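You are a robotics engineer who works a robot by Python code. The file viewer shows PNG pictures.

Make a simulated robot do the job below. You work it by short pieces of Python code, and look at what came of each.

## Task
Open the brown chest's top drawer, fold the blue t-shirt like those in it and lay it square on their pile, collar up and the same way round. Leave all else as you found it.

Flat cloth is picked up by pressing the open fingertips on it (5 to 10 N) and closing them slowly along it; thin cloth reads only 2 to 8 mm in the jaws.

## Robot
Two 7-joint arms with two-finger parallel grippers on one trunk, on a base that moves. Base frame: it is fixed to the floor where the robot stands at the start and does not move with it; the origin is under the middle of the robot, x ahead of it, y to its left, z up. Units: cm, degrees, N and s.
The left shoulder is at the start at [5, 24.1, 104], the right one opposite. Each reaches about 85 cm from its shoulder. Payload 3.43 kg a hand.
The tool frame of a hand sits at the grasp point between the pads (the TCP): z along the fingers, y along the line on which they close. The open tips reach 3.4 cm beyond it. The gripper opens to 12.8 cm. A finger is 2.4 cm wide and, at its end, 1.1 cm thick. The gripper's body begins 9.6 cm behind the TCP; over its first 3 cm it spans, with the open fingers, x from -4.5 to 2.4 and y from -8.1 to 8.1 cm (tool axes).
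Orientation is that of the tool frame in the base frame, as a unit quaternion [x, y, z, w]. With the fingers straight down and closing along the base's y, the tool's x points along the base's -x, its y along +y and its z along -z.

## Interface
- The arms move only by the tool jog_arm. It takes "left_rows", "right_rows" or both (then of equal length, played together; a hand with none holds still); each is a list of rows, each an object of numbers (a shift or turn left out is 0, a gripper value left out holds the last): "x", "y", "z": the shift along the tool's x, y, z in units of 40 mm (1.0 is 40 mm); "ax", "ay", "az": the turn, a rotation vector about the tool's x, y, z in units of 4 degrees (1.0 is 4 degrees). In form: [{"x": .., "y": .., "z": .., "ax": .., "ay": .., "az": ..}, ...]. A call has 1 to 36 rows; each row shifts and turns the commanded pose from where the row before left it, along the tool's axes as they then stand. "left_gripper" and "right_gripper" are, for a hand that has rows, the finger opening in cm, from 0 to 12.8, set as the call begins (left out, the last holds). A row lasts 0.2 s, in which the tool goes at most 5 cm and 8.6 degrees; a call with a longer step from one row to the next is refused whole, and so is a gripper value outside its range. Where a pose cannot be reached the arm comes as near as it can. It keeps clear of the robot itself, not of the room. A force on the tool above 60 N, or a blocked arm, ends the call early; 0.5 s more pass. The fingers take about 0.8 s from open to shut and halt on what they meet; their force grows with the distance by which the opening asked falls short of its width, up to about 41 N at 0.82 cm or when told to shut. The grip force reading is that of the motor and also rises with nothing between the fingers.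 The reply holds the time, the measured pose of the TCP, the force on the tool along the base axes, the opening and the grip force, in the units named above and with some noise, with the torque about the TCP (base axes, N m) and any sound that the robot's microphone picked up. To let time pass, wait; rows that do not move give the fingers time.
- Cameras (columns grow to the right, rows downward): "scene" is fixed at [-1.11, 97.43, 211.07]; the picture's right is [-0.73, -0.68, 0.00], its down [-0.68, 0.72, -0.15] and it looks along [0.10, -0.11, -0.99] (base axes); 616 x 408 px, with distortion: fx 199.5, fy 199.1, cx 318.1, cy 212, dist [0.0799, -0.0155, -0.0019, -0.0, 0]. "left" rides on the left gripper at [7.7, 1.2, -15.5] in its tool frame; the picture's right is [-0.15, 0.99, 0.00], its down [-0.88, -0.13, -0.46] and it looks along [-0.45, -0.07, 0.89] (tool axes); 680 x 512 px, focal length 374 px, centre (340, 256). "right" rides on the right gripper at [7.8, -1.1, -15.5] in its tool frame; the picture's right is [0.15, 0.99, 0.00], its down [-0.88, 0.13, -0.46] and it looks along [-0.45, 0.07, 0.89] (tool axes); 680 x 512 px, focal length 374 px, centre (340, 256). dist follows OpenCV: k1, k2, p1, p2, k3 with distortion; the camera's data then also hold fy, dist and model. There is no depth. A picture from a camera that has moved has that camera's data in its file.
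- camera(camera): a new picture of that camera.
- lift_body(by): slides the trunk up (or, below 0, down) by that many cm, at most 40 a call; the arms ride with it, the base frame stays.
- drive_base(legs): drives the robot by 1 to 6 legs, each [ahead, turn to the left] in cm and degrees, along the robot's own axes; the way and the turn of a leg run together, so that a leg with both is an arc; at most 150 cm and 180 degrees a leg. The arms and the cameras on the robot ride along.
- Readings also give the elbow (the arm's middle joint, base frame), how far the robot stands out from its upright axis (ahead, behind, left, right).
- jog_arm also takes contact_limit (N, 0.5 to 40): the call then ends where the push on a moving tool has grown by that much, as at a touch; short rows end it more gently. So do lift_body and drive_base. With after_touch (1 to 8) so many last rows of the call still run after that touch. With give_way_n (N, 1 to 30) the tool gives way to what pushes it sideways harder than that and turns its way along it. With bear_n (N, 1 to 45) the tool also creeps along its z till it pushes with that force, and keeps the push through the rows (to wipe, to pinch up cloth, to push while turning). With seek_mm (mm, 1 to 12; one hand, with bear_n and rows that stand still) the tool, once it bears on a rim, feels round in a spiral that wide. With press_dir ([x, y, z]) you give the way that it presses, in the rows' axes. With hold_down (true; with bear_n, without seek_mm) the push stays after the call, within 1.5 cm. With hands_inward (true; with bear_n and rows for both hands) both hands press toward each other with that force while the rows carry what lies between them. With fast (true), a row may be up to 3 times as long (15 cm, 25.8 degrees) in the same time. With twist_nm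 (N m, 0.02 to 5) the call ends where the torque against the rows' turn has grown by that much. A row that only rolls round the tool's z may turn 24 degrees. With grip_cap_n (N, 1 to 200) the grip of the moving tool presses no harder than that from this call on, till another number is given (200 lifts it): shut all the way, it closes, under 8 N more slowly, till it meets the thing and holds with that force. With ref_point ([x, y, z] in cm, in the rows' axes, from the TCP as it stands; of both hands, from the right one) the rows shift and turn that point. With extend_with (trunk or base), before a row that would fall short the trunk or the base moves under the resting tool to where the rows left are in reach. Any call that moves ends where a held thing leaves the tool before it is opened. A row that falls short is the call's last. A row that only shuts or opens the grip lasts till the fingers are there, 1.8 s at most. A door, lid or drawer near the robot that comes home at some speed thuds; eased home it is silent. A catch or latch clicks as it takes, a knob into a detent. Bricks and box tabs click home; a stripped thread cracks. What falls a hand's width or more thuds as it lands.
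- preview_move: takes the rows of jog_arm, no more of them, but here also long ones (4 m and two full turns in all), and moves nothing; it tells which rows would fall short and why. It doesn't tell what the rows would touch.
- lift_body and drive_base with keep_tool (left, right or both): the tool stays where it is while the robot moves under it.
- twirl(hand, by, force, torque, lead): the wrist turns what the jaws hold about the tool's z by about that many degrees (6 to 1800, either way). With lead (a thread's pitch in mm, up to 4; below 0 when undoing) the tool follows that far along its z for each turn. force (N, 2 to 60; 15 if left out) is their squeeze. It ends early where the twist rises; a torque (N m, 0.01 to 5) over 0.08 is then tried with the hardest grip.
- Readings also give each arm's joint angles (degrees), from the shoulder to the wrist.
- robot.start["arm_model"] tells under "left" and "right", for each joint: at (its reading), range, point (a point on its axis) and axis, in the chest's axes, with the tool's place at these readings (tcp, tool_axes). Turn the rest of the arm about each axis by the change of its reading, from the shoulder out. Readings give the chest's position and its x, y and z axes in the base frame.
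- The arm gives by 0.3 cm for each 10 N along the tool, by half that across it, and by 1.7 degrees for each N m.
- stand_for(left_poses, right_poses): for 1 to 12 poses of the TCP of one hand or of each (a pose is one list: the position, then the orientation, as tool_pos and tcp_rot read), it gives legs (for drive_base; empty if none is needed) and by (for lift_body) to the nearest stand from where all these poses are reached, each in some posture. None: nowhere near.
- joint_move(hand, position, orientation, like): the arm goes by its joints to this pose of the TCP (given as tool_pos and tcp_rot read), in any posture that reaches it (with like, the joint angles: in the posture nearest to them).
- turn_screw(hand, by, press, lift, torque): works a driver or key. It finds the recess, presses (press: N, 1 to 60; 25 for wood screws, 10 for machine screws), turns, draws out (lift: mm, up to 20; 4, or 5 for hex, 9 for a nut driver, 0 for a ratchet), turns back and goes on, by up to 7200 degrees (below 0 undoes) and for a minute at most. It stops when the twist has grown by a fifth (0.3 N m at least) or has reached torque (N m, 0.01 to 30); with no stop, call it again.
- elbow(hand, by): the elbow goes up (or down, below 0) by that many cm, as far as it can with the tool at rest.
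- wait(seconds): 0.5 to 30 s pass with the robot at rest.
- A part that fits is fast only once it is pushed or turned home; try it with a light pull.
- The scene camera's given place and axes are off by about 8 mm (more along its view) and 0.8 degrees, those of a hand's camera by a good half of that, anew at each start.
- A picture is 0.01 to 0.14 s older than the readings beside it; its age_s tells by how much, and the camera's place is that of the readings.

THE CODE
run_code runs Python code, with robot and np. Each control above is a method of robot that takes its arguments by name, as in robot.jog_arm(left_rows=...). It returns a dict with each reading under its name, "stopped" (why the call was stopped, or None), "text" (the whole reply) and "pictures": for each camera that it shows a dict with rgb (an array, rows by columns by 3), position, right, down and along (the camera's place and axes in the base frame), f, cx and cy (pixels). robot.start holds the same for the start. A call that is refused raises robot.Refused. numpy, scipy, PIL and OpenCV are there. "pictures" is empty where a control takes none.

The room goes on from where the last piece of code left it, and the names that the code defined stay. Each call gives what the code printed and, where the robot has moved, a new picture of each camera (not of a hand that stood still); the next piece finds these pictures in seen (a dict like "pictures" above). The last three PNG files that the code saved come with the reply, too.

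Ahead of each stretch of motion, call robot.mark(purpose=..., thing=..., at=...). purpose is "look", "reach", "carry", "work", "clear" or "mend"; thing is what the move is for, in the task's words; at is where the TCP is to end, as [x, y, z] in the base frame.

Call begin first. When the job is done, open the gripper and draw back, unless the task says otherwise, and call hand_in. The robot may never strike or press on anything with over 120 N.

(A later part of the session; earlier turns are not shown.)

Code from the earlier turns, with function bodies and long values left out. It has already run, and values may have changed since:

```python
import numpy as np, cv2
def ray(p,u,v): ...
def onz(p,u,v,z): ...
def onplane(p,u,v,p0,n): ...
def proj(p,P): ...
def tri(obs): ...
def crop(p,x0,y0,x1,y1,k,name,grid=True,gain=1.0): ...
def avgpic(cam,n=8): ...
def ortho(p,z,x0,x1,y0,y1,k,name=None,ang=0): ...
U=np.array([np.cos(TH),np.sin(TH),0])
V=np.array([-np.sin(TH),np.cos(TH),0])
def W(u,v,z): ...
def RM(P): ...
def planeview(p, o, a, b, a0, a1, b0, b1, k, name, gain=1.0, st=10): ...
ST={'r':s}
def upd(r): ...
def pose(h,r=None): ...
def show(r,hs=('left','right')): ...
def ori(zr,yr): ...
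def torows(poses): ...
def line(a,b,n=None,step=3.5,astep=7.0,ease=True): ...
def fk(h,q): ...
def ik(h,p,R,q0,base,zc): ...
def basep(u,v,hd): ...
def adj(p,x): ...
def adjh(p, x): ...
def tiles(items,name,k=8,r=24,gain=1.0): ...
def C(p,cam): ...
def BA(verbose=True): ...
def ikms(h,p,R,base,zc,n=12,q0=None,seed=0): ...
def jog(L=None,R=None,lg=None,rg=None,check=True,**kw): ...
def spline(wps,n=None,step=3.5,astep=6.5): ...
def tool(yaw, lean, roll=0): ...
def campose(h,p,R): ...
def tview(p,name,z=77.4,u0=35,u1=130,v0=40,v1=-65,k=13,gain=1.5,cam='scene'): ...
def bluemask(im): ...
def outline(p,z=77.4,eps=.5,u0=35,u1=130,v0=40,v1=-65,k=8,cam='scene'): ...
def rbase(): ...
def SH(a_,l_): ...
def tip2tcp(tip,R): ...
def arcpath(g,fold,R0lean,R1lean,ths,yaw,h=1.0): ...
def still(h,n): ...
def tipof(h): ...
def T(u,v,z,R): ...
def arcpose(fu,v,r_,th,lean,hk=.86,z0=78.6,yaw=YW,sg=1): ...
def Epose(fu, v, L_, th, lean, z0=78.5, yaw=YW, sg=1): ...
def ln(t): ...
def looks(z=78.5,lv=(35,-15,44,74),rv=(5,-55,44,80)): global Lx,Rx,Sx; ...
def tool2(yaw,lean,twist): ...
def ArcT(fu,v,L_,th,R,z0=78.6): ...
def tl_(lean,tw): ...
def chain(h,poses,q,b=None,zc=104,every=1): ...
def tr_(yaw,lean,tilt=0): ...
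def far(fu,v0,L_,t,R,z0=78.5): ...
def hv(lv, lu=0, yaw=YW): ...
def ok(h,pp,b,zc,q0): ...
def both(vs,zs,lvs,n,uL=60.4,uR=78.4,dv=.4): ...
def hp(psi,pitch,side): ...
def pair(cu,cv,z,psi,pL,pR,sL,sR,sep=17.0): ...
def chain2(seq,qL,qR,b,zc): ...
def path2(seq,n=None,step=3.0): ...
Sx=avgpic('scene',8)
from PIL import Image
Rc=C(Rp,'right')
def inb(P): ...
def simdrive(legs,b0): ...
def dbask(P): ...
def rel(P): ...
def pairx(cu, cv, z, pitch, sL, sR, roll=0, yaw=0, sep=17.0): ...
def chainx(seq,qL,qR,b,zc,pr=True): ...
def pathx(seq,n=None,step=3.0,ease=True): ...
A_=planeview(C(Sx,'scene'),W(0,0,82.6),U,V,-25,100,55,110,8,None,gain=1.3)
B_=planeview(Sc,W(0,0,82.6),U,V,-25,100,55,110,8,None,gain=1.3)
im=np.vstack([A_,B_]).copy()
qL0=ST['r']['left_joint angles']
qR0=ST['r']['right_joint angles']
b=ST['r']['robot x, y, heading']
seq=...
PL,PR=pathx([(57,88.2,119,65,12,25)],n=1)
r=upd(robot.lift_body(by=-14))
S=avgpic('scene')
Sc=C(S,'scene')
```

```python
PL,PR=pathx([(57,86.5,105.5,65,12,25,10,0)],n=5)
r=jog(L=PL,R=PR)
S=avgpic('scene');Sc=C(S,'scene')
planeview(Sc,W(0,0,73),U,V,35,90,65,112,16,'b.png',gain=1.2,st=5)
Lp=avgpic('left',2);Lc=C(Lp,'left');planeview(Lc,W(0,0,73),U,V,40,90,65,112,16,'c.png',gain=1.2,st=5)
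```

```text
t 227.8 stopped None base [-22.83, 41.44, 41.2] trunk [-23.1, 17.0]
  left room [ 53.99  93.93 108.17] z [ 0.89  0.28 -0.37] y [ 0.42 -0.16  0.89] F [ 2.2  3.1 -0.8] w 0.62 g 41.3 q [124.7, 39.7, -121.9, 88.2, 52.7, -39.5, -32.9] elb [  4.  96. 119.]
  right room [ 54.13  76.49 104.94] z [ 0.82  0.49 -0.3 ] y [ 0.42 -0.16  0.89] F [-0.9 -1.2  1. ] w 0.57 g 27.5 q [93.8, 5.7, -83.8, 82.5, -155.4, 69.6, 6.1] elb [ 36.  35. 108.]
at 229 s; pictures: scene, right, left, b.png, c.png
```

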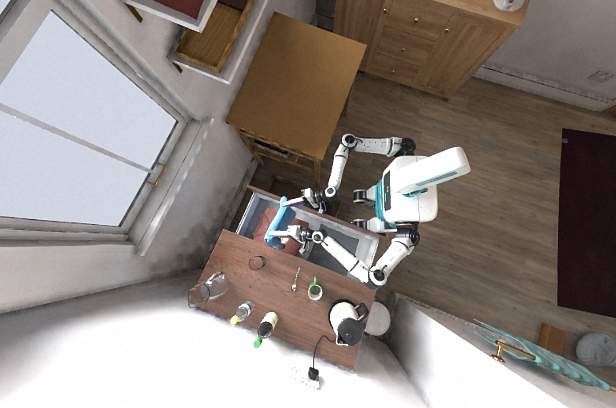

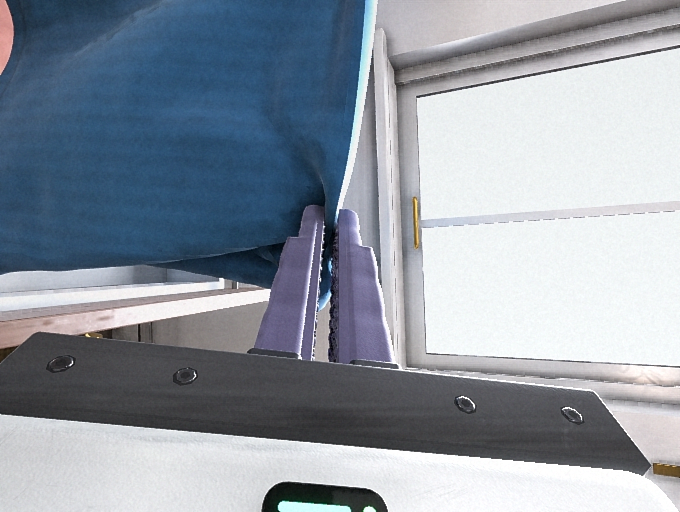

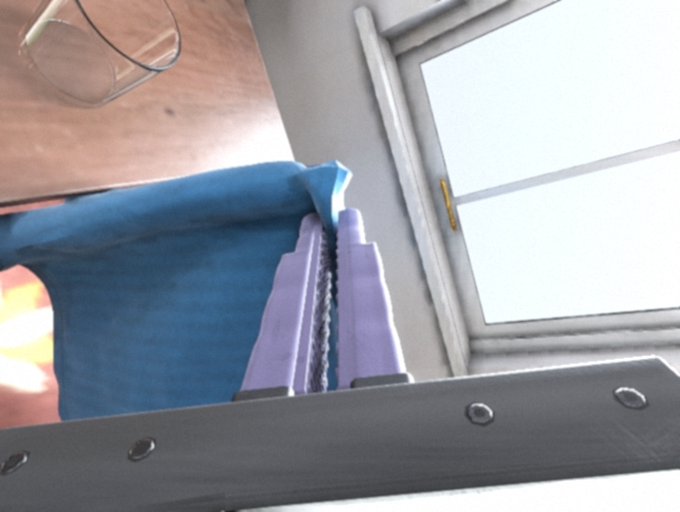

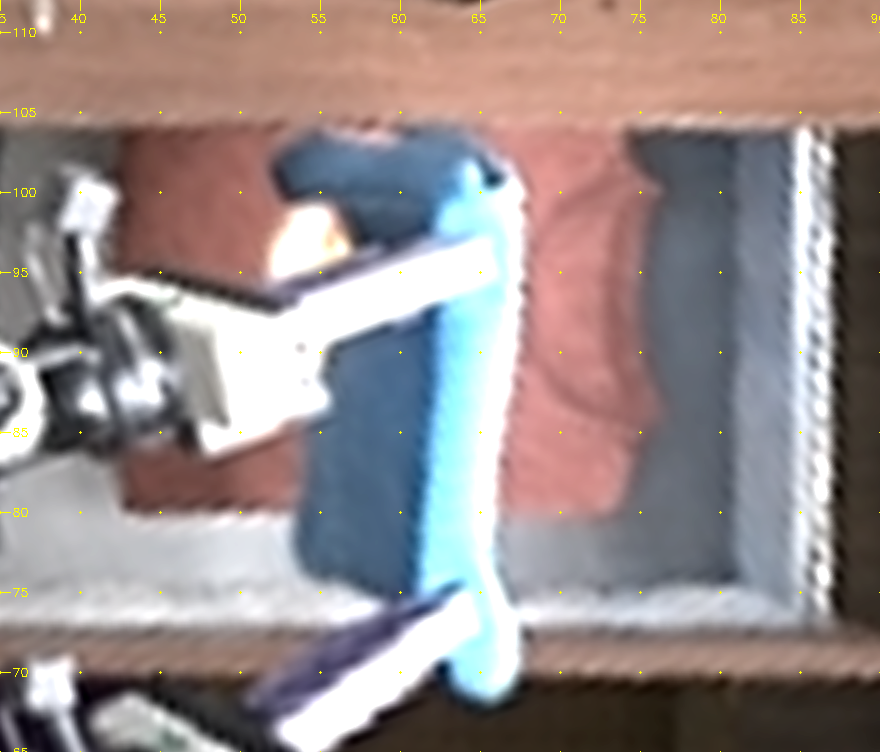

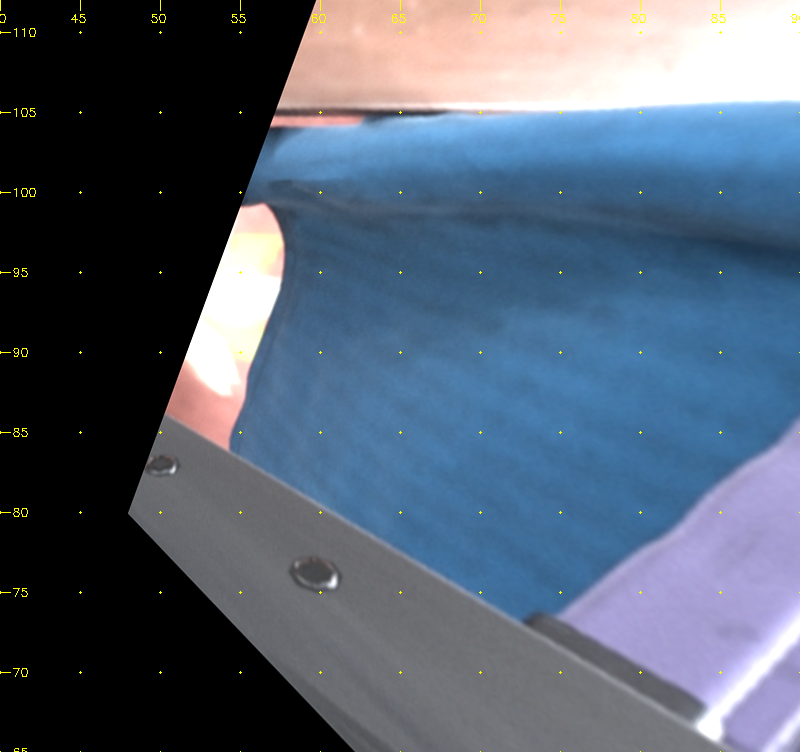

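```python
def simchain(rows,tau,delay,damp,mu,c=2.2,L=32.5,N=13,pitch=65,floor=67.3,Tend=None,gx=0):
    l=L/N;g=981.;dt=5e-4
    rows=np.array(rows,float);Tend=Tend or 0.2*(len(rows)-1)+.8
    h=rows[0].copy();x=np.zeros((N+1,2));x[:,0]=h[0]+2;x[:,1]=h[1]-l*np.arange(N+1);x[0]=h;v=np.zeros_like(x)
    d0=np.array([np.sin(np.radians(pitch)),-np.cos(np.radians(pitch))]);kb=g*c**3/l**4;out=[]
    ks=1.2e6
    for it in range(int(-1.2/dt),int(Tend/dt)):
        t=it*dt;tc=max(0,t-delay)/.2;cmd=np.array([np.interp(tc,np.arange(len(rows)),rows[:,k]) for k in (0,1)]);h+=(cmd-h)*dt/tau
        x[0]=h;xe=np.vstack([h-d0*l,x]);cv=xe[2:]-2*xe[1:-1]+xe[:-2]
        F=np.zeros_like(xe);F[2:]-=kb*cv;F[1:-1]+=2*kb*cv;F[:-2]-=kb*cv;F=F[1:]
        e=x[1:]-x[:-1];n=np.linalg.norm(e,axis=1,keepdims=True);u=e/n;dv=((v[1:]-v[:-1])*u).sum(1,keepdims=True)
        f=(ks*(n-l)+200*dv)*u;F[:-1]+=f;F[1:]-=f
        F[:,1]-=g;F[:,0]+=gx*g;F-=v*(damp if t>-.2 else 12)
        pen=np.maximum(floor-x[:,1],0);Nn=np.maximum(2e5*pen-300*v[:,1]*(pen>0),0);F[:,1]+=Nn;F[:,0]-=np.clip(v[:,0]*800,-mu*Nn,mu*Nn)
        v+=F*dt;v[0]=(cmd-h)/tau;x+=v*dt
        if it>=0 and it%100==0: out.append(x.copy())
    return np.array(out)
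rowsA=[(57,104.5),(64.5,104.5),(72,104),(73,101.5),(73,97.5),(72,94),(69.5,91),(66,88)]
canvas=np.full((3*260,2*460,3),255,np.uint8)
for j,(tau,delay) in enumerate(((.2,.05),(.1,.15))):
    for i,(damp,mu,gx) in enumerate(((1,.5,-.2),(2.5,.8,-.2),(1.5,.6,.1))):
        o=simchain(rowsA,tau,delay,damp,mu,gx=gx);e=o[:,-1];k=np.argmax(e[:,1]<67.4)
        print(tau,damp,gx,'rest',e[0].round(1),'peak',e[:,0].max().round(1),'at',np.argmax(e[:,0])*.05,'touch',k*.05,e[k].round(1),'final',e[-1].round(1))
        for m,x in enumerate(o[::2]):
            cv2.polylines(canvas,[np.c_[(x[:,0]-35)*6+j*460,(107-x[:,1])*6+i*260].astype(np.int32)],False,(min(255,m*14),0,255-min(255,m*14)),1)
Image.fromarray(canvas).save('a.png')
```

```text
0.2 1 -0.2 rest [50.7 72.5] peak 73.7 at 1.4500000000000002 touch 0.9 [72.8 67.3] final [73.2 67.3]
0.2 2.5 -0.2 rest [50.7 72.5] peak 70.0 at 1.0 touch 0.9 [69.9 67.4] final [69.1 67.3]
0.2 1.5 0.1 rest [60.4 72.1] peak 82.3 at 0.9500000000000001 touch 1.0 [82.  67.2] final [81.5 67.3]
0.1 1 -0.2 rest [50.7 72.5] peak 76.6 at 0.9500000000000001 touch 0.9500000000000001 [76.6 67.2] final [73.1 67.3]
0.1 2.5 -0.2 rest [50.7 72.5] peak 72.8 at 0.9500000000000001 touch 0.9500000000000001 [72.8 67.2] final [71.3 67.3]
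0.1 1.5 0.1 rest [60.4 72.1] peak 85.8 at 0.9500000000000001 touch 1.05 [84.3 67.2] final [82.5 67.3]
at 229 s; pictures: a.png
```

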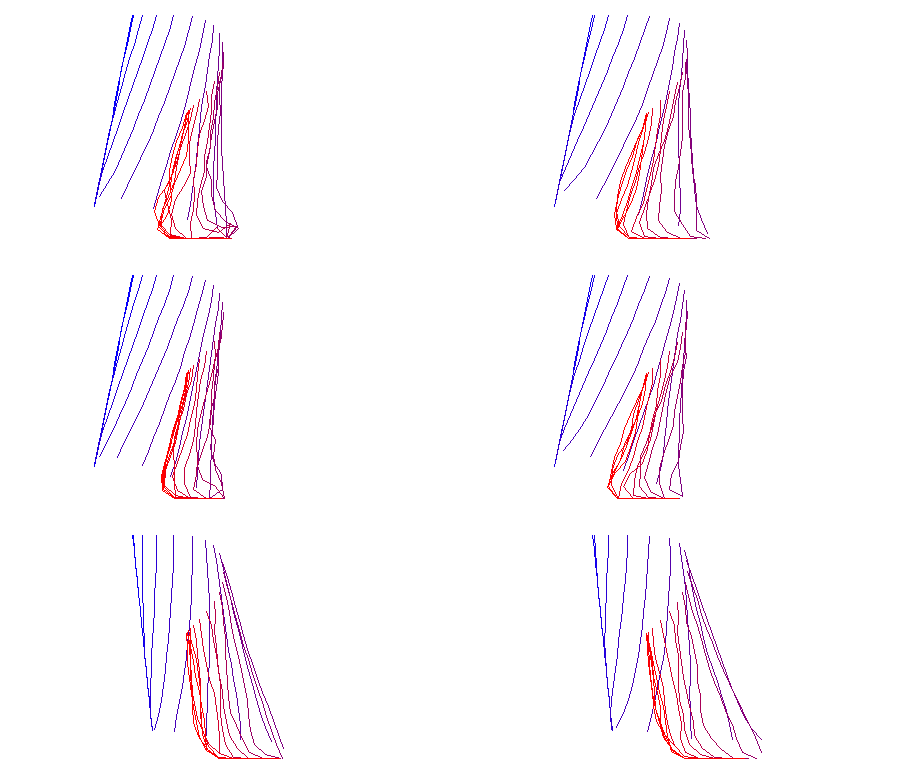

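```python
PL,PR=pathx([(54.5,88.0,104.8,65,12,25,2.5,0)],n=5)
r=jog(L=PL,R=PR)
S=avgpic('scene');Sc=C(S,'scene')
planeview(Sc,W(0,0,73),U,V,35,90,65,112,16,'b.png',gain=1.2,st=5)
Lp=avgpic('left',2);Lc=C(Lp,'left');planeview(Lc,W(0,0,73),U,V,40,90,65,112,16,'c.png',gain=1.2,st=5)
def rowsx(seq):
    return [pose('left')]+[pairx(*a_)[0] for a_ in seq],[pose('right')]+[pairx(*a_)[1] for a_ in seq]
sw_seq=[(63.5,88.0,104.8,67,13,27,2.5,0),(72,88.0,104.5,70,14,30,2.5,0),(73,88.0,102.5,70,14,30,2.5,0),(73,88.0,99,69,14,30,2.5,0),(72,88.0,95.5,67,14,29,2.5,0),(69.5,88.2,92.5,64,14,27,2.5,0),(66,88.5,89.5,60,13,26,2.5,0),(63.5,88.8,87.8,57,13,25,2.5,0)]
PL,PR=rowsx(sw_seq)
print(robot.preview_move(left_rows=torows(PL),right_rows=torows(PR))['text'])
chainx(sw_seq,r['left_joint angles'],r['right_joint angles'],r['robot x, y, heading'],106)
```

```text
t 230.0 stopped None base [-22.83, 41.44, 41.1] trunk [-23.1, 17.0]
  left room [ 51.48  95.75 106.52] z [ 0.88  0.22 -0.41] y [ 0.43 -0.04  0.9 ] F [ 1.3  2.8 -1. ] w 0.62 g 40.4 q [124.9, 46.6, -121.7, 91.5, 58.4, -36.1, -35.0] elb [  2.  98. 118.]
  right room [ 51.76  77.99 105.66] z [ 0.82  0.44 -0.37] y [ 0.42 -0.04  0.91] F [-1.2 -0.7  1.3] w 0.57 g 27.6 q [97.6, 0.1, -84.1, 78.7, -149.1, 75.2, -0.7] elb [ 35.  38. 110.]
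every row is in reach
(63.5, 88.0, 104.8, 67, 13, 27, 2.5, 0) L [116, 33, -120, 70, 61, -30, -37] 0.0 R [96, 0, -85, 63, -149, 58, -9] 0.0
(72, 88.0, 104.5, 70, 14, 30, 2.5, 0) L [103, 14, -111, 34, 78, -24, -62] 0.0 R [94, -5, -85, 38, -145, 37, -22] 0.0
(73, 88.0, 102.5, 70, 14, 30, 2.5, 0) L [99, 11, -109, 27, 81, -22, -68] 0.0 R [92, -6, -85, 34, -145, 34, -22] 0.0
(73, 88.0, 99, 69, 14, 30, 2.5, 0) L [97, 11, -111, 27, 78, -20, -64] 0.0 R [89, -6, -86, 34, -148, 32, -19] 0.0
(72, 88.0, 95.5, 67, 14, 29, 2.5, 0) L [96, 14, -113, 34, 70, -20, -53] 0.0 R [87, -6, -87, 37, -151, 34, -14] 0.0
(69.5, 88.2, 92.5, 64, 14, 27, 2.5, 0) L [97, 20, -114, 46, 59, -23, -42] 0.0 R [85, -5, -87, 43, -154, 41, -9] 0.0
(66, 88.5, 89.5, 60, 13, 26, 2.5, 0) L [98, 27, -115, 57, 56, -27, -39] 0.0 R [83, -3, -87, 51, -154, 48, -6] 0.0
(63.5, 88.8, 87.8, 57, 13, 25, 2.5, 0) L [99, 30, -116, 64, 55, -29, -38] 0.0 R [82, -4, -87, 55, -154, 52, -4] 0.0
at 231 s; pictures: scene, right, left, b.png, c.png
```

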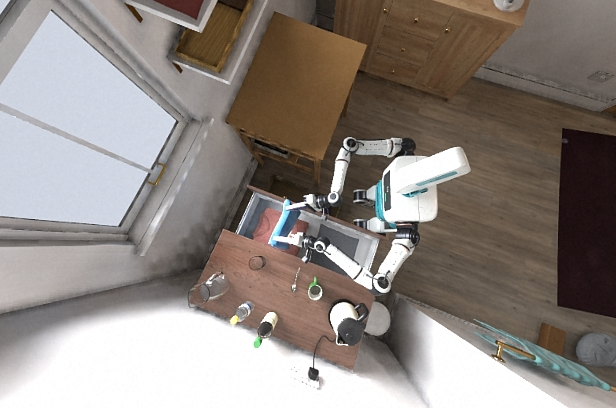

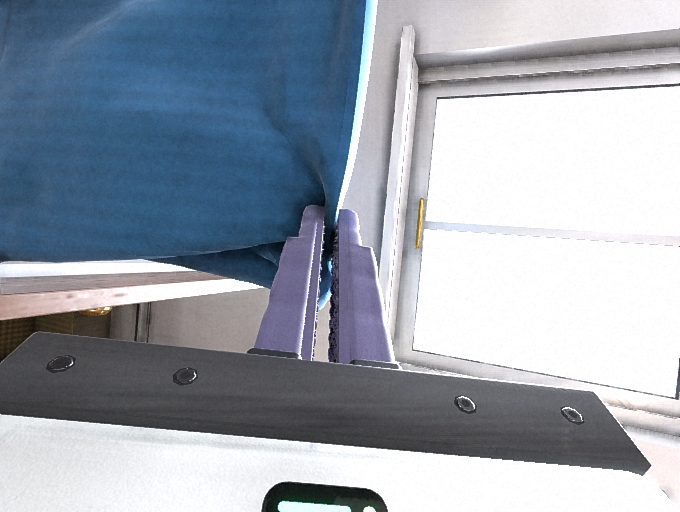

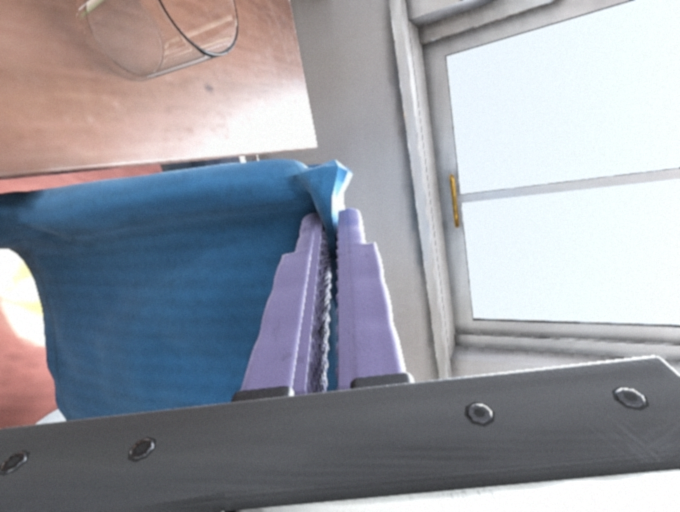

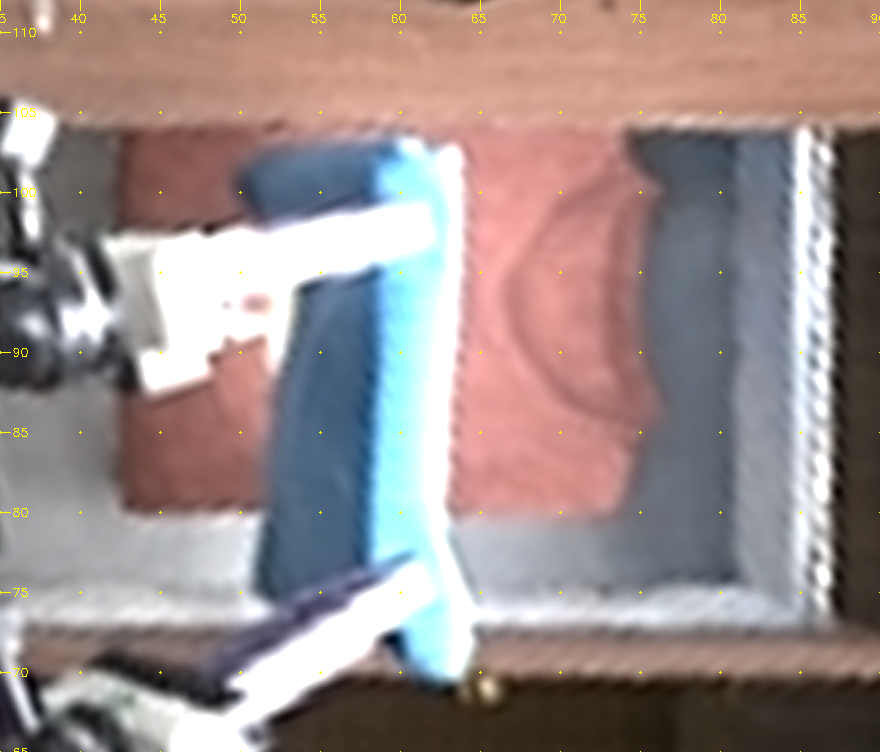

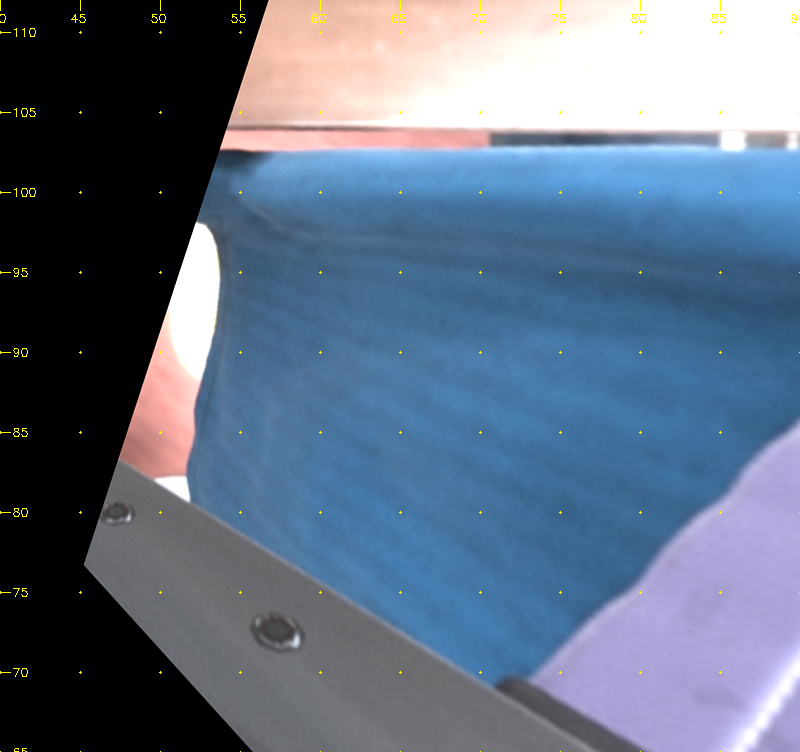

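```python
sw_seq=[(63.5,88.4,104.8,67,13,27,2.5,0),(72,88.5,104.6,70,14,30,2.5,0),(73,88.5,102.8,70,14,30,2.5,0),(73,88.5,99.3,69,14,30,2.5,0),(72,88.5,95.7,67,14,29,2.5,0),(69.5,88.6,92.7,64,14,27,2.5,0),(66,88.8,89.7,60,13,26,2.5,0),(63.5,89,88,57,13,25,2.5,0)]
PL,PR=rowsx(sw_seq)
robot.mark(purpose='carry',thing='blue t-shirt',at=((PL[-1][0]+PR[-1][0])/2).round(1).tolist())
t0=ST['r']['time']
r=jog(L=PL,R=PR,fast=True);print(r['time']-t0)
S=avgpic('scene');Sc=C(S,'scene')
planeview(Sc,W(0,0,69),U,V,35,95,65,112,16,'b.png',gain=1.1,st=5)
Lp=avgpic('left',2);Lc=C(Lp,'left');planeview(Lc,W(0,0,69),U,V,40,95,65,112,16,'c.png',gain=1.2,st=5)
```

```text
t 233.7 stopped None base [-22.83, 41.44, 41.1] trunk [-23.1, 17.0]
  left room [60.84 96.61 90.12] z [ 0.82  0.25 -0.51] y [ 0.54 -0.04  0.84] F [ 2.1  3.6 -0.6] w 0.62 g 41.0 q [102.0, 27.5, -122.8, 61.3, 58.6, -25.6, -36.1] elb [ 13.  93. 111.]
  right room [60.87 78.98 89.27] z [ 0.76  0.45 -0.48] y [ 0.55 -0.03  0.84] F [ 0.8 -2.   3.1] w 0.57 g 27.1 q [84.5, -3.3, -91.5, 54.1, -149.8, 50.4, -2.0] elb [ 34.  40. 103.]
3.6999999999999886
at 234 s; pictures: scene, right, left, b.png, c.png
```

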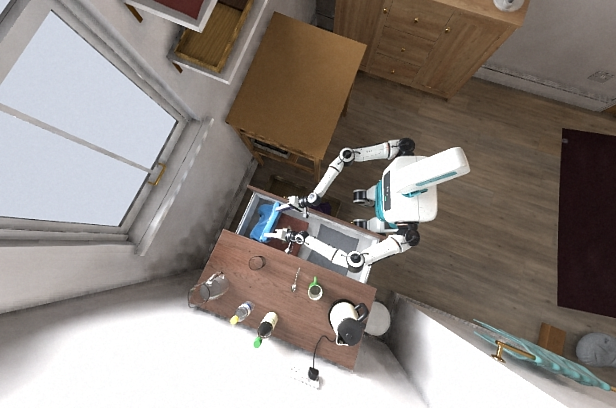

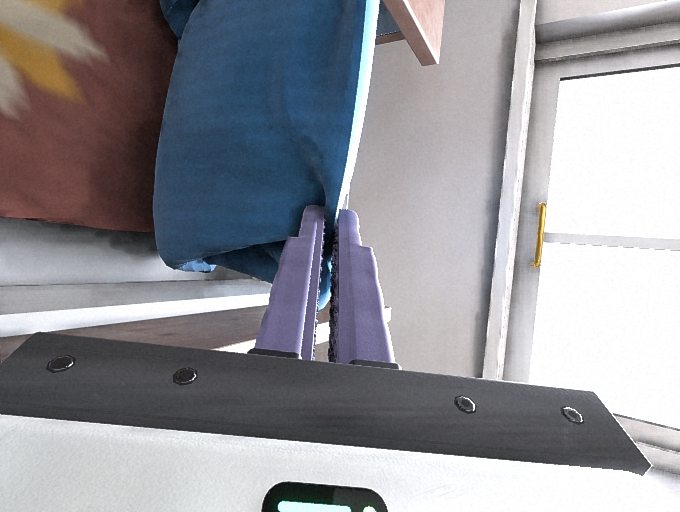

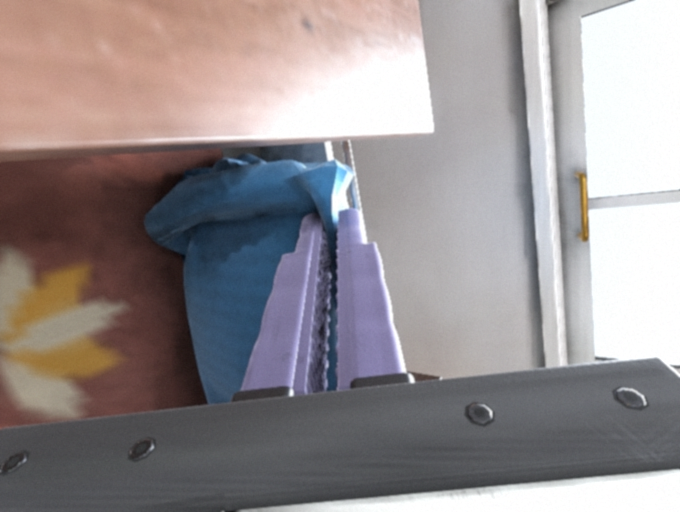

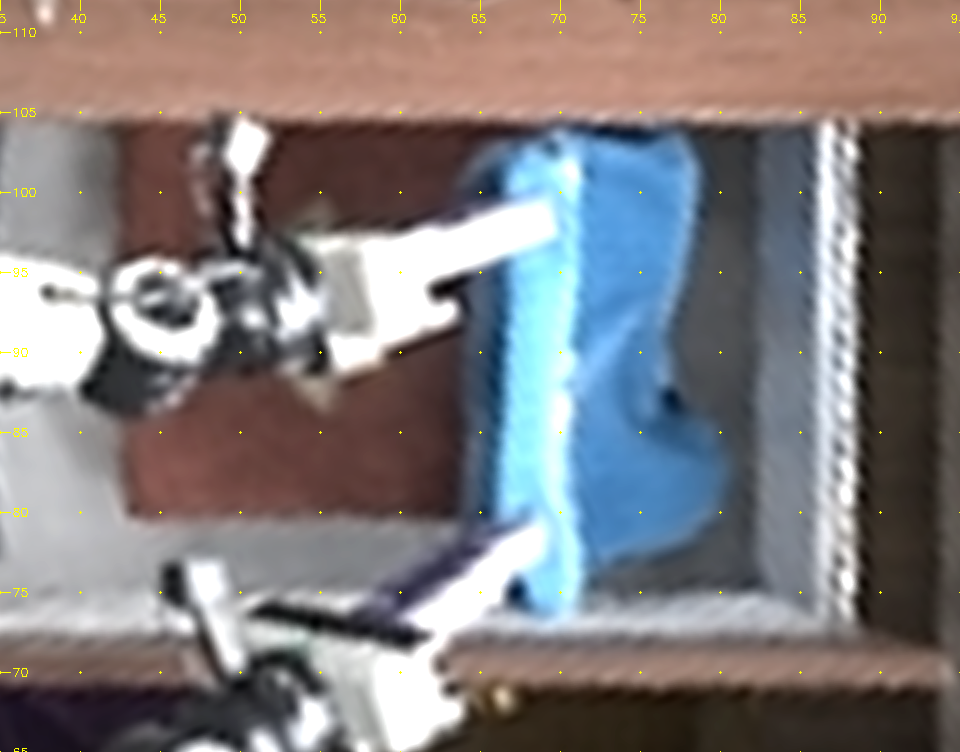

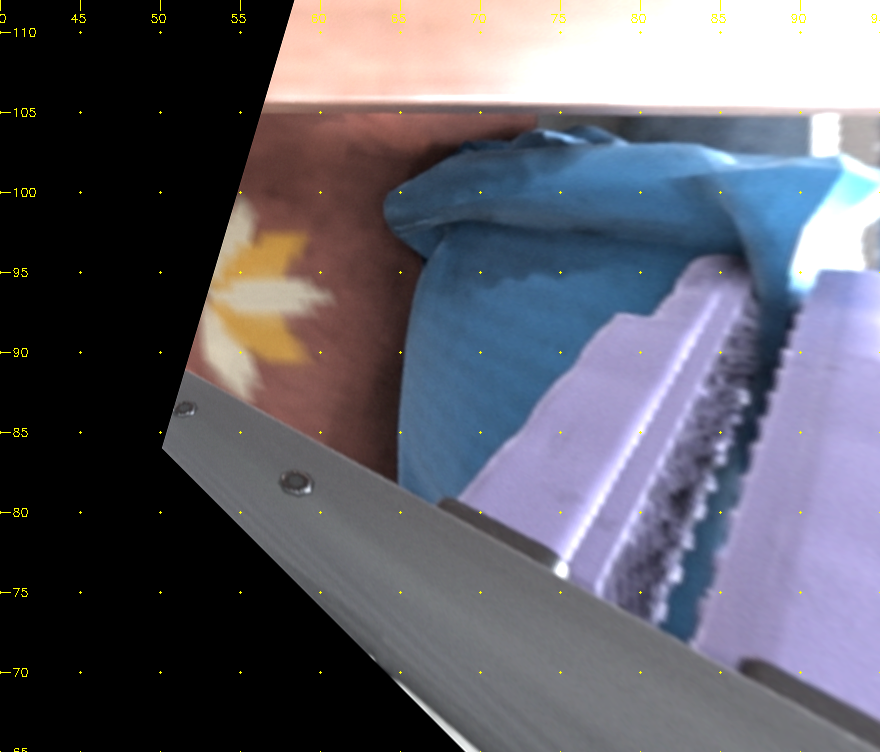

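```python
S=avgpic('scene',16);Sc=C(S,'scene');crop(S,245,190,300,255,15,'a.png',gain=1.2)
Rp=avgpic('right',4);crop(Rp,100,0,400,340,3,'b.png',gain=1.8)
Lp=avgpic('left',4);crop(Lp,120,120,380,300,4,'c.png',gain=1.8)
print(ST['r']['text'])
```

```text
time: 233.7
left_tool_pos: [20.22, 112.37, 90.12]
left_tcp_rot: [0.45, 0.744, 0.463, 0.169]
left_wrist_force: [0.6, 4.1, -0.6]
left_ft_torque: [-0.53, -0.29, -0.39]
left_gripper_width: 0.62
left_finger_force: 41.0
left_joint angles: [102.0, 27.5, -122.8, 61.3, 58.6, -25.6, -36.1]
left_elbow: [-23.0, 90.8, 110.7]
right_tool_pos: [26.85, 96.03, 89.27]
right_tcp_rot: [0.399, 0.761, 0.504, 0.088]
right_wrist_force: [1.5, -1.5, 3.1]
right_ft_torque: [-0.32, 0.74, 0.52]
right_gripper_width: 0.57
right_finger_force: 27.1
right_joint angles: [84.5, -3.3, -91.5, 54.1, -149.8, 50.4, -2.0]
right_elbow: [16.9, 49.7, 102.8]
left joints allow a turn about the tool's z of: [150.0, -300.0]
right joints allow a turn about the tool's z of: [180.0, -200.0]
trunk travel left (down, up): [-23.1, 17.0]
robot x, y, heading: [-22.83, 41.44, 41.1]
stands out: [83.0, 28.0, 44.0, 30.0]
chest position: [-23.24, 41.32, 105.85]
chest axes: [[0.7496, 0.6619, -0.0001], [-0.6619, 0.7496, 0.0001], [0.0002, 0.0, 1.0]]
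stops so far: 1
at 234 s; pictures: a.png, b.png, c.png
```

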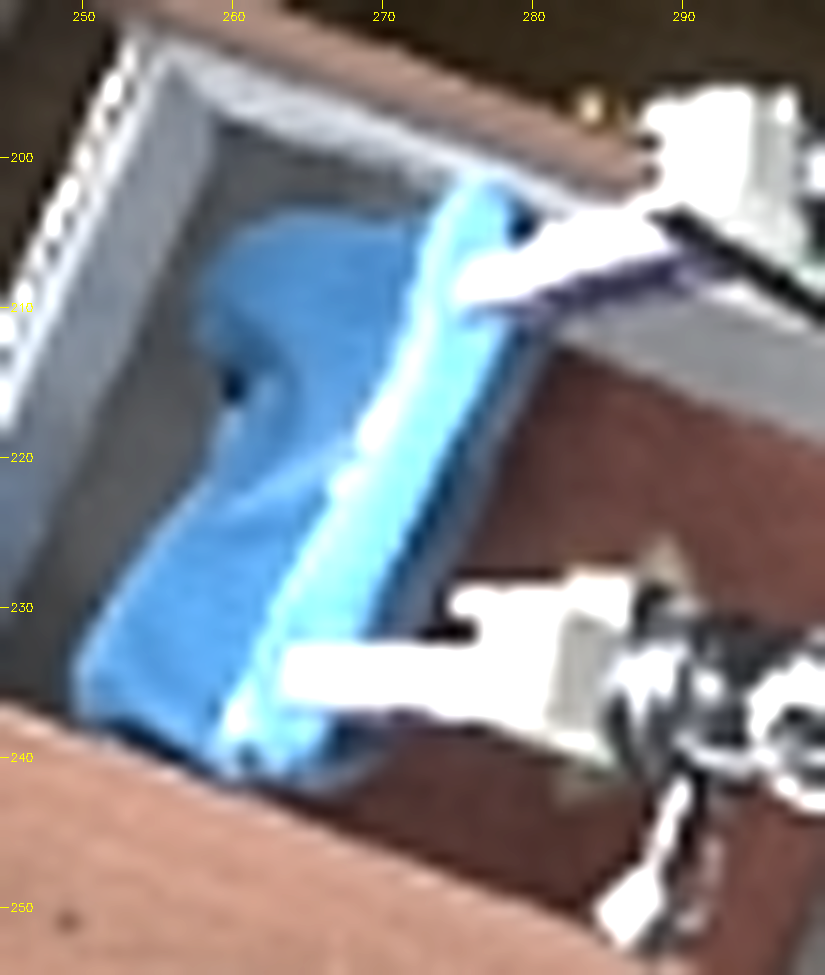

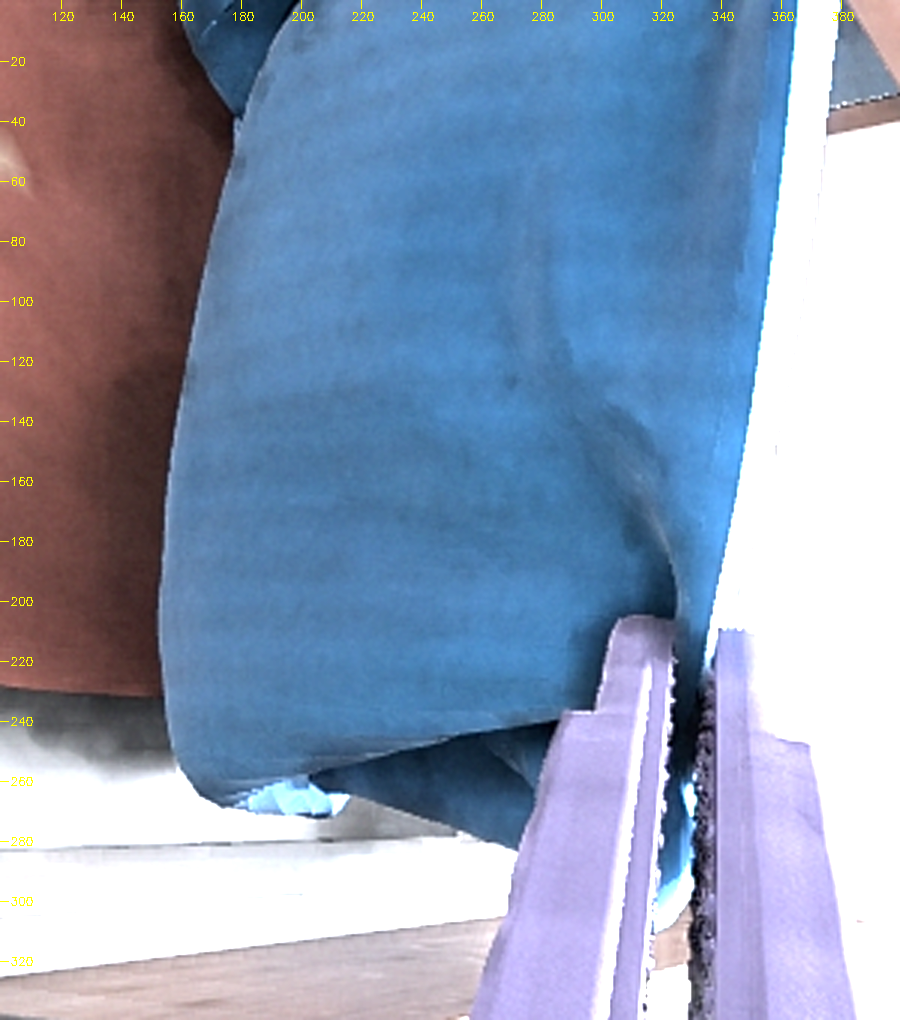

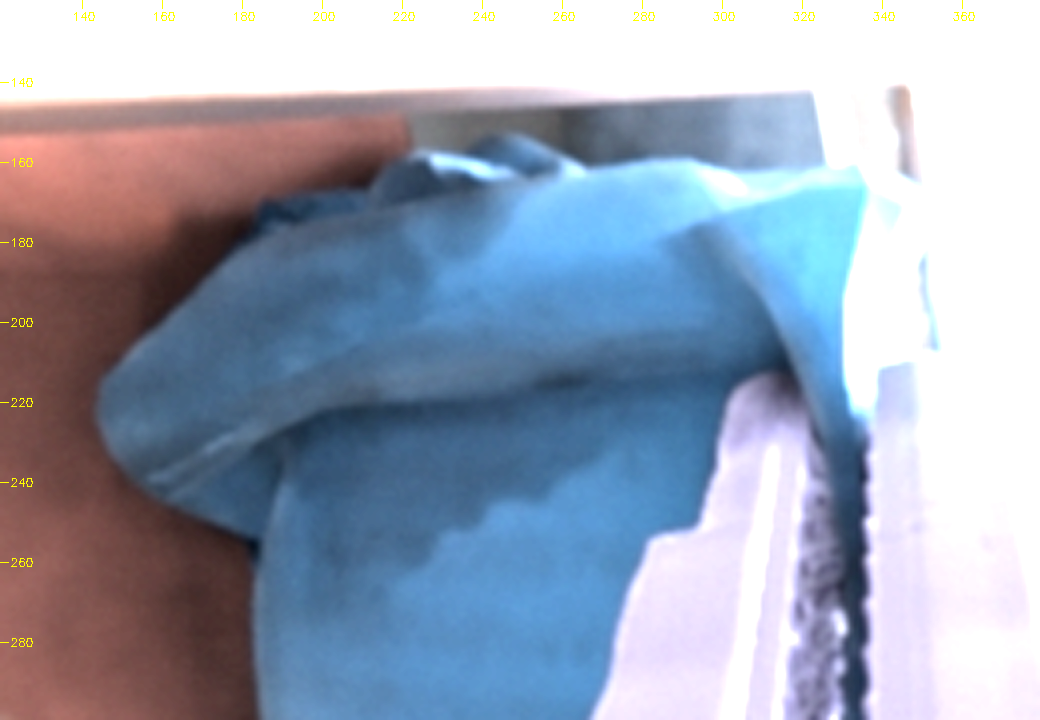

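```python
PL,PR=pathx([(57,89.5,84.5,50,12,23,2,0),(51,90.3,80.5,40,12,21,0,0)],n=8)
robot.mark(purpose='carry',thing='blue t-shirt',at=((PL[-1][0]+PR[-1][0])/2).round(1).tolist())
r=jog(L=PL,R=PR)
def lookd(z=69,n=12):
    global S,Sc,Lp,Lc,Rp,Rc
    S=avgpic('scene',n);Sc=C(S,'scene');planeview(Sc,W(0,0,z),U,V,35,92,68,112,17,'a.png',gain=1.1,st=5)
    Lp=avgpic('left',2);Lc=C(Lp,'left');planeview(Lc,W(0,0,z),U,V,35,92,68,112,17,'b.png',gain=1.3,st=5)
    Rp=avgpic('right',2);Rc=C(Rp,'right');planeview(Rc,W(0,0,z),U,V,35,92,68,112,17,'c.png',gain=1.3,st=5)
lookd()
```

```text
t 236.1 stopped None base [-22.83, 41.44, 41.1] trunk [-23.1, 17.0]
  left room [48.8  98.1  83.09] z [ 0.63  0.21 -0.75] y [ 0.77 -0.    0.64] F [ 0.9  3.1 -0.7] w 0.6 g 41.3 q [103.5, 43.2, -121.2, 81.4, 69.8, -38.7, -51.2] elb [  6.  98. 110.]
  right room [49.02 80.61 82.95] z [ 0.6   0.36 -0.72] y [ 0.77 -0.    0.64] F [ 1.9 -0.6  1.5] w 0.57 g 27.0 q [81.0, -8.7, -89.1, 61.5, -139.4, 67.2, 1.5] elb [ 33.  42. 101.]
at 236 s; pictures: scene, right, left, a.png, b.png, c.png
```

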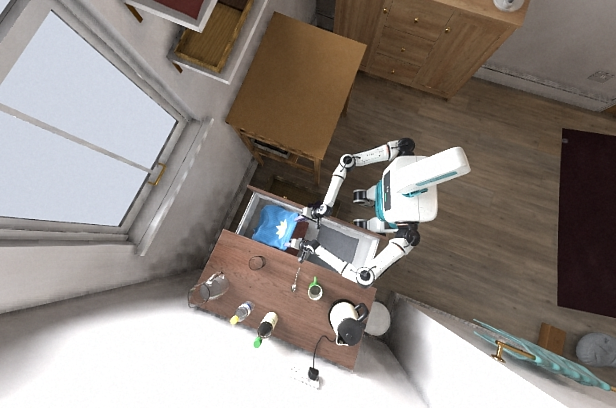

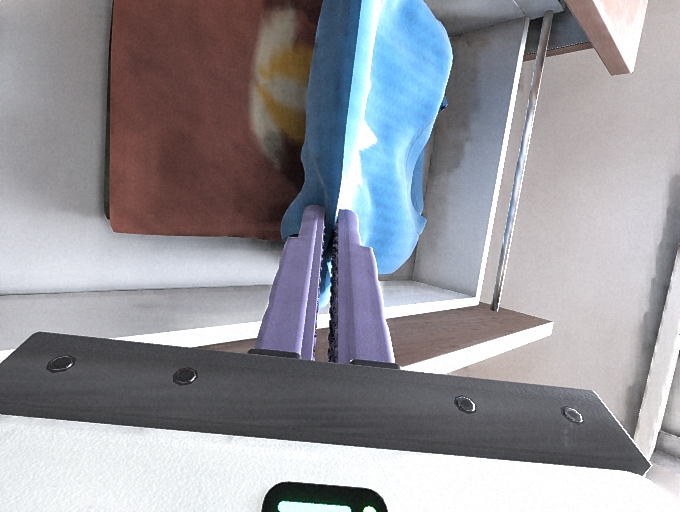

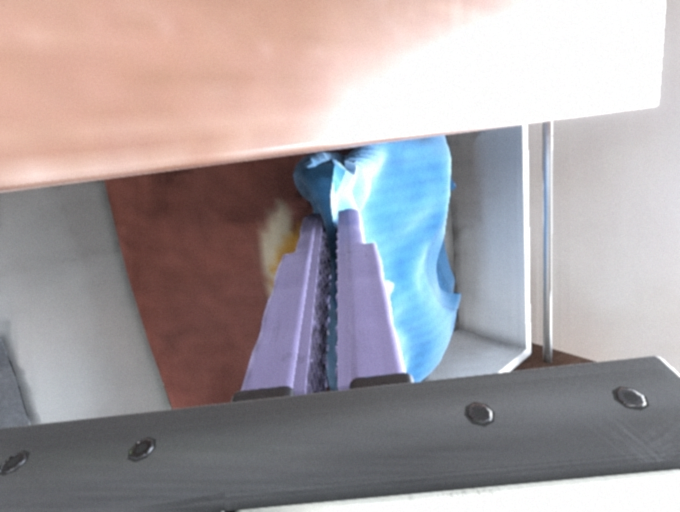

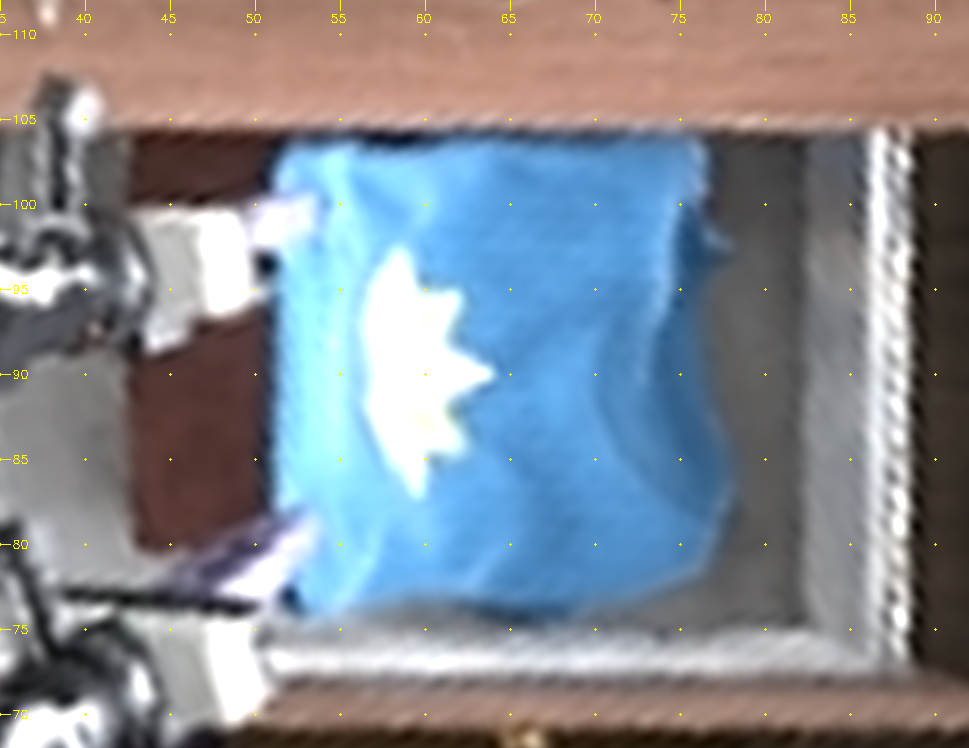

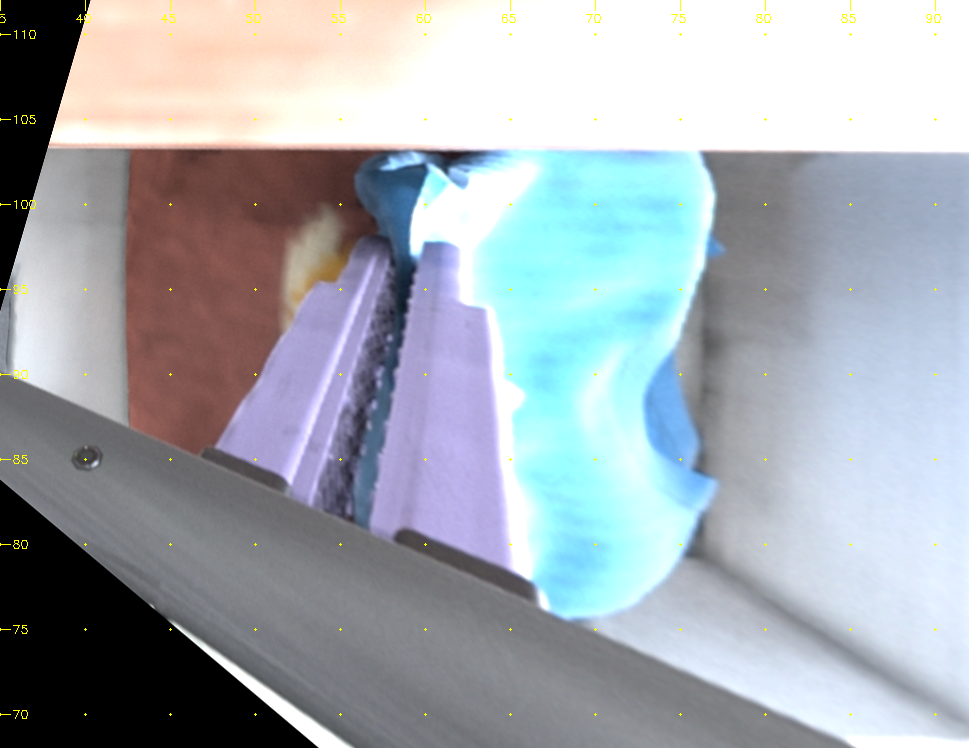

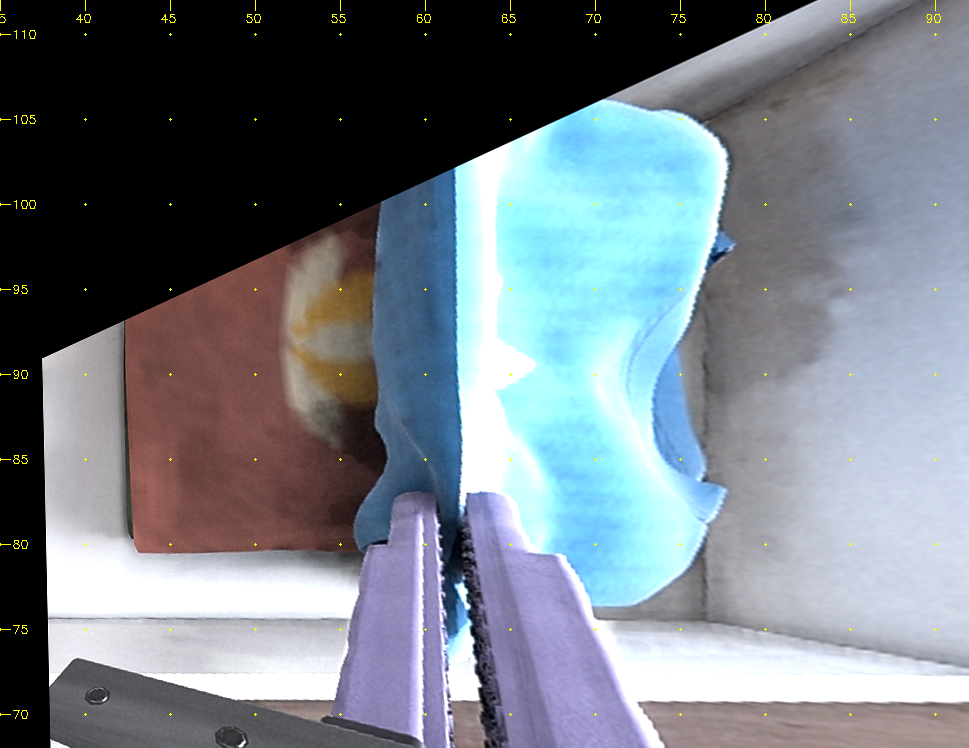

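```python
def handpts(pp,h):
    p,R=pp;sy=1 if h=='left' else -1
    pts={'cam':[[x,1.2*sy+y,z] for x in (6,10) for y in (-2.2,2.2) for z in (-17.5,-13.8)],
         'body':[[x,y,z] for x in (-4.5,2.4) for y in (-10,10) for z in (-9.6,-13,-17)],
         'fing':[[x,0,z] for x in (-1.2,1.2) for z in (3.4,0,-3,-6,-9.6)]}
    return {k:np.array([RM(p+R.apply(q)) for q in v]) for k,v in pts.items()}
def dbox(P,lo,hi): return np.linalg.norm(np.maximum(np.maximum(np.array(lo)-P,P-np.array(hi)),0),axis=1).min()
def clear(pp,h):
    o={}
    for k,P in handpts(pp,h).items():
        o[k]=[round(float(dbox(P,lo,hi)),1) for lo,hi in (([-10,102.9,82.7],[90,150,85.3]),([-9,70.8,60],[89,73.7,82.6]),([36,108,85],[39,125,87.5]))]
    return o
seq=[(50.5,92.3,78,34,13,21),(48.5,92.9,75.5,28,13,20),(45.5,92.9,73.5,22,13,19)]
for a_ in seq+[(45.2,92.9,70.5,22,13,19)]:
    l_,r_=pairx(*a_);print(a_,clear(l_,'left'),clear(r_,'right'))
PL,PR=pathx(seq,n=8)
print(robot.preview_move(left_rows=torows(PL),right_rows=torows(PR))['text'])
chainx(seq,r['left_joint angles'],r['right_joint angles'],r['robot x, y, heading'],106)
```

```text
(50.5, 92.3, 78, 34, 13, 21) {'cam': [7.2, 30.7, 5.9], 'body': [2.7, 18.9, 8.0], 'fing': [2.4, 23.7, 10.0]} {'cam': [17.4, 12.8, 21.6], 'body': [21.5, 1.2, 26.7], 'fing': [18.5, 6.1, 26.4]}
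(48.5, 92.9, 75.5, 28, 13, 20) {'cam': [5.7, 30.8, 4.4], 'body': [2.1, 19.3, 8.0], 'fing': [2.3, 23.9, 9.0]} {'cam': [16.1, 12.8, 20.4], 'body': [20.7, 1.0, 26.0], 'fing': [18.7, 6.1, 25.7]}
(45.5, 92.9, 73.5, 22, 13, 19) {'cam': [4.6, 30.6, 3.3], 'body': [2.2, 19.3, 9.1], 'fing': [2.5, 23.7, 8.5]} {'cam': [15.5, 12.6, 20.0], 'body': [20.5, 1.1, 26.2], 'fing': [19.4, 5.7, 25.5]}
(45.2, 92.9, 70.5, 22, 13, 19) {'cam': [1.6, 29.8, 0.8], 'body': [2.4, 18.8, 10.5], 'fing': [3.3, 23.6, 8.8]} {'cam': [14.8, 11.3, 19.8], 'body': [20.5, 0.7, 26.8], 'fing': [20.4, 5.3, 26.3]}
right hand would fall short: row 5, 6, 7 (row 5: the arm would meet the robot's body; short by 0.3 cm and 1.0 degrees; the last pose is in reach with the trunk moved by -5.0 cm; with extend_with the robot looks for a place from which the rows are in reach)
(50.5, 92.3, 78, 34, 13, 21) L [101, 42, -121, 75, 77, -41, -60] 0.0 R [79, -15, -87, 50, -134, 64, -5] 0.0
(48.5, 92.9, 75.5, 28, 13, 20) L [100, 41, -122, 73, 82, -45, -65] 0.0 R [77, -18, -85, 44, -130, 64, -8] 0.0
(45.5, 92.9, 73.5, 22, 13, 19) L [100, 41, -123, 74, 84, -49, -68] 0.0 R [75, -19, -83, 43, -127, 66, -9] 0.0
at 236 s; pictures: scene
```

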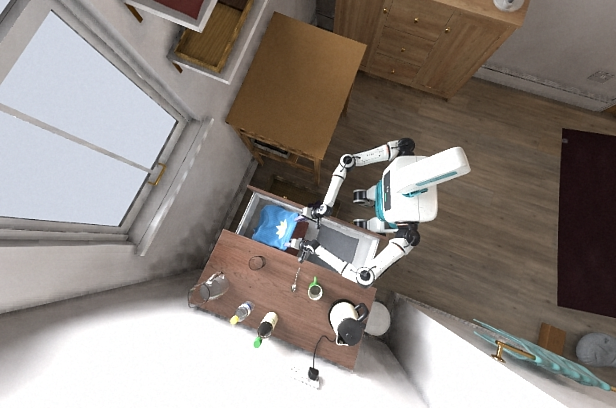

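```python
robot.mark(purpose='carry',thing='blue t-shirt',at=W(46,92.9,76.5).round(1).tolist())
r=upd(robot.lift_body(by=-7,keep_tool='both'));show(r)
seq=[(50.5,92.4,78.3,34,13,19),(49,92.9,76,28,13,18),(47.3,92.9,73.6,23,13,17)]
PL,PR=pathx(seq,n=8)
t=robot.preview_move(left_rows=torows(PL),right_rows=torows(PR))['text'];print(t)
if 'short' not in t:
    r=jog(L=PL,R=PR)
lookd()
```

```text
t 238.1 stopped None base [-22.83, 41.44, 41.1] trunk [-16.1, 24.0]
  left room [48.86 98.11 83.2 ] z [ 0.63  0.21 -0.75] y [ 0.77 -0.    0.64] F [ 2.4  2.9 -0.5] w 0.6 g 41.0 q [110.2, 44.2, -118.4, 82.0, 77.7, -45.6, -58.2] elb [  5.  98. 106.]
  right room [48.95 80.6  82.98] z [ 0.6   0.36 -0.71] y [ 0.77 -0.    0.64] F [ 0.2 -1.6  0.7] w 0.57 g 26.8 q [87.4, -8.4, -84.5, 63.1, -134.3, 72.6, -2.0] elb [33. 42. 98.]
right hand would fall short: row 5, 6, 7, 8 (row 5: the arm would meet the robot's body; short by 1.2 cm and 3.0 degrees; no clear posture reaches the last pose from here; it does with the base 10.0 cm ahead and 0.0 to the left; it does with the tool turned by [13.0, 5.0, 6.0] degrees about the base axes; with extend_with the robot looks for a place from which the rows are in reach)
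at 238 s; pictures: scene, a.png, b.png, c.png
```

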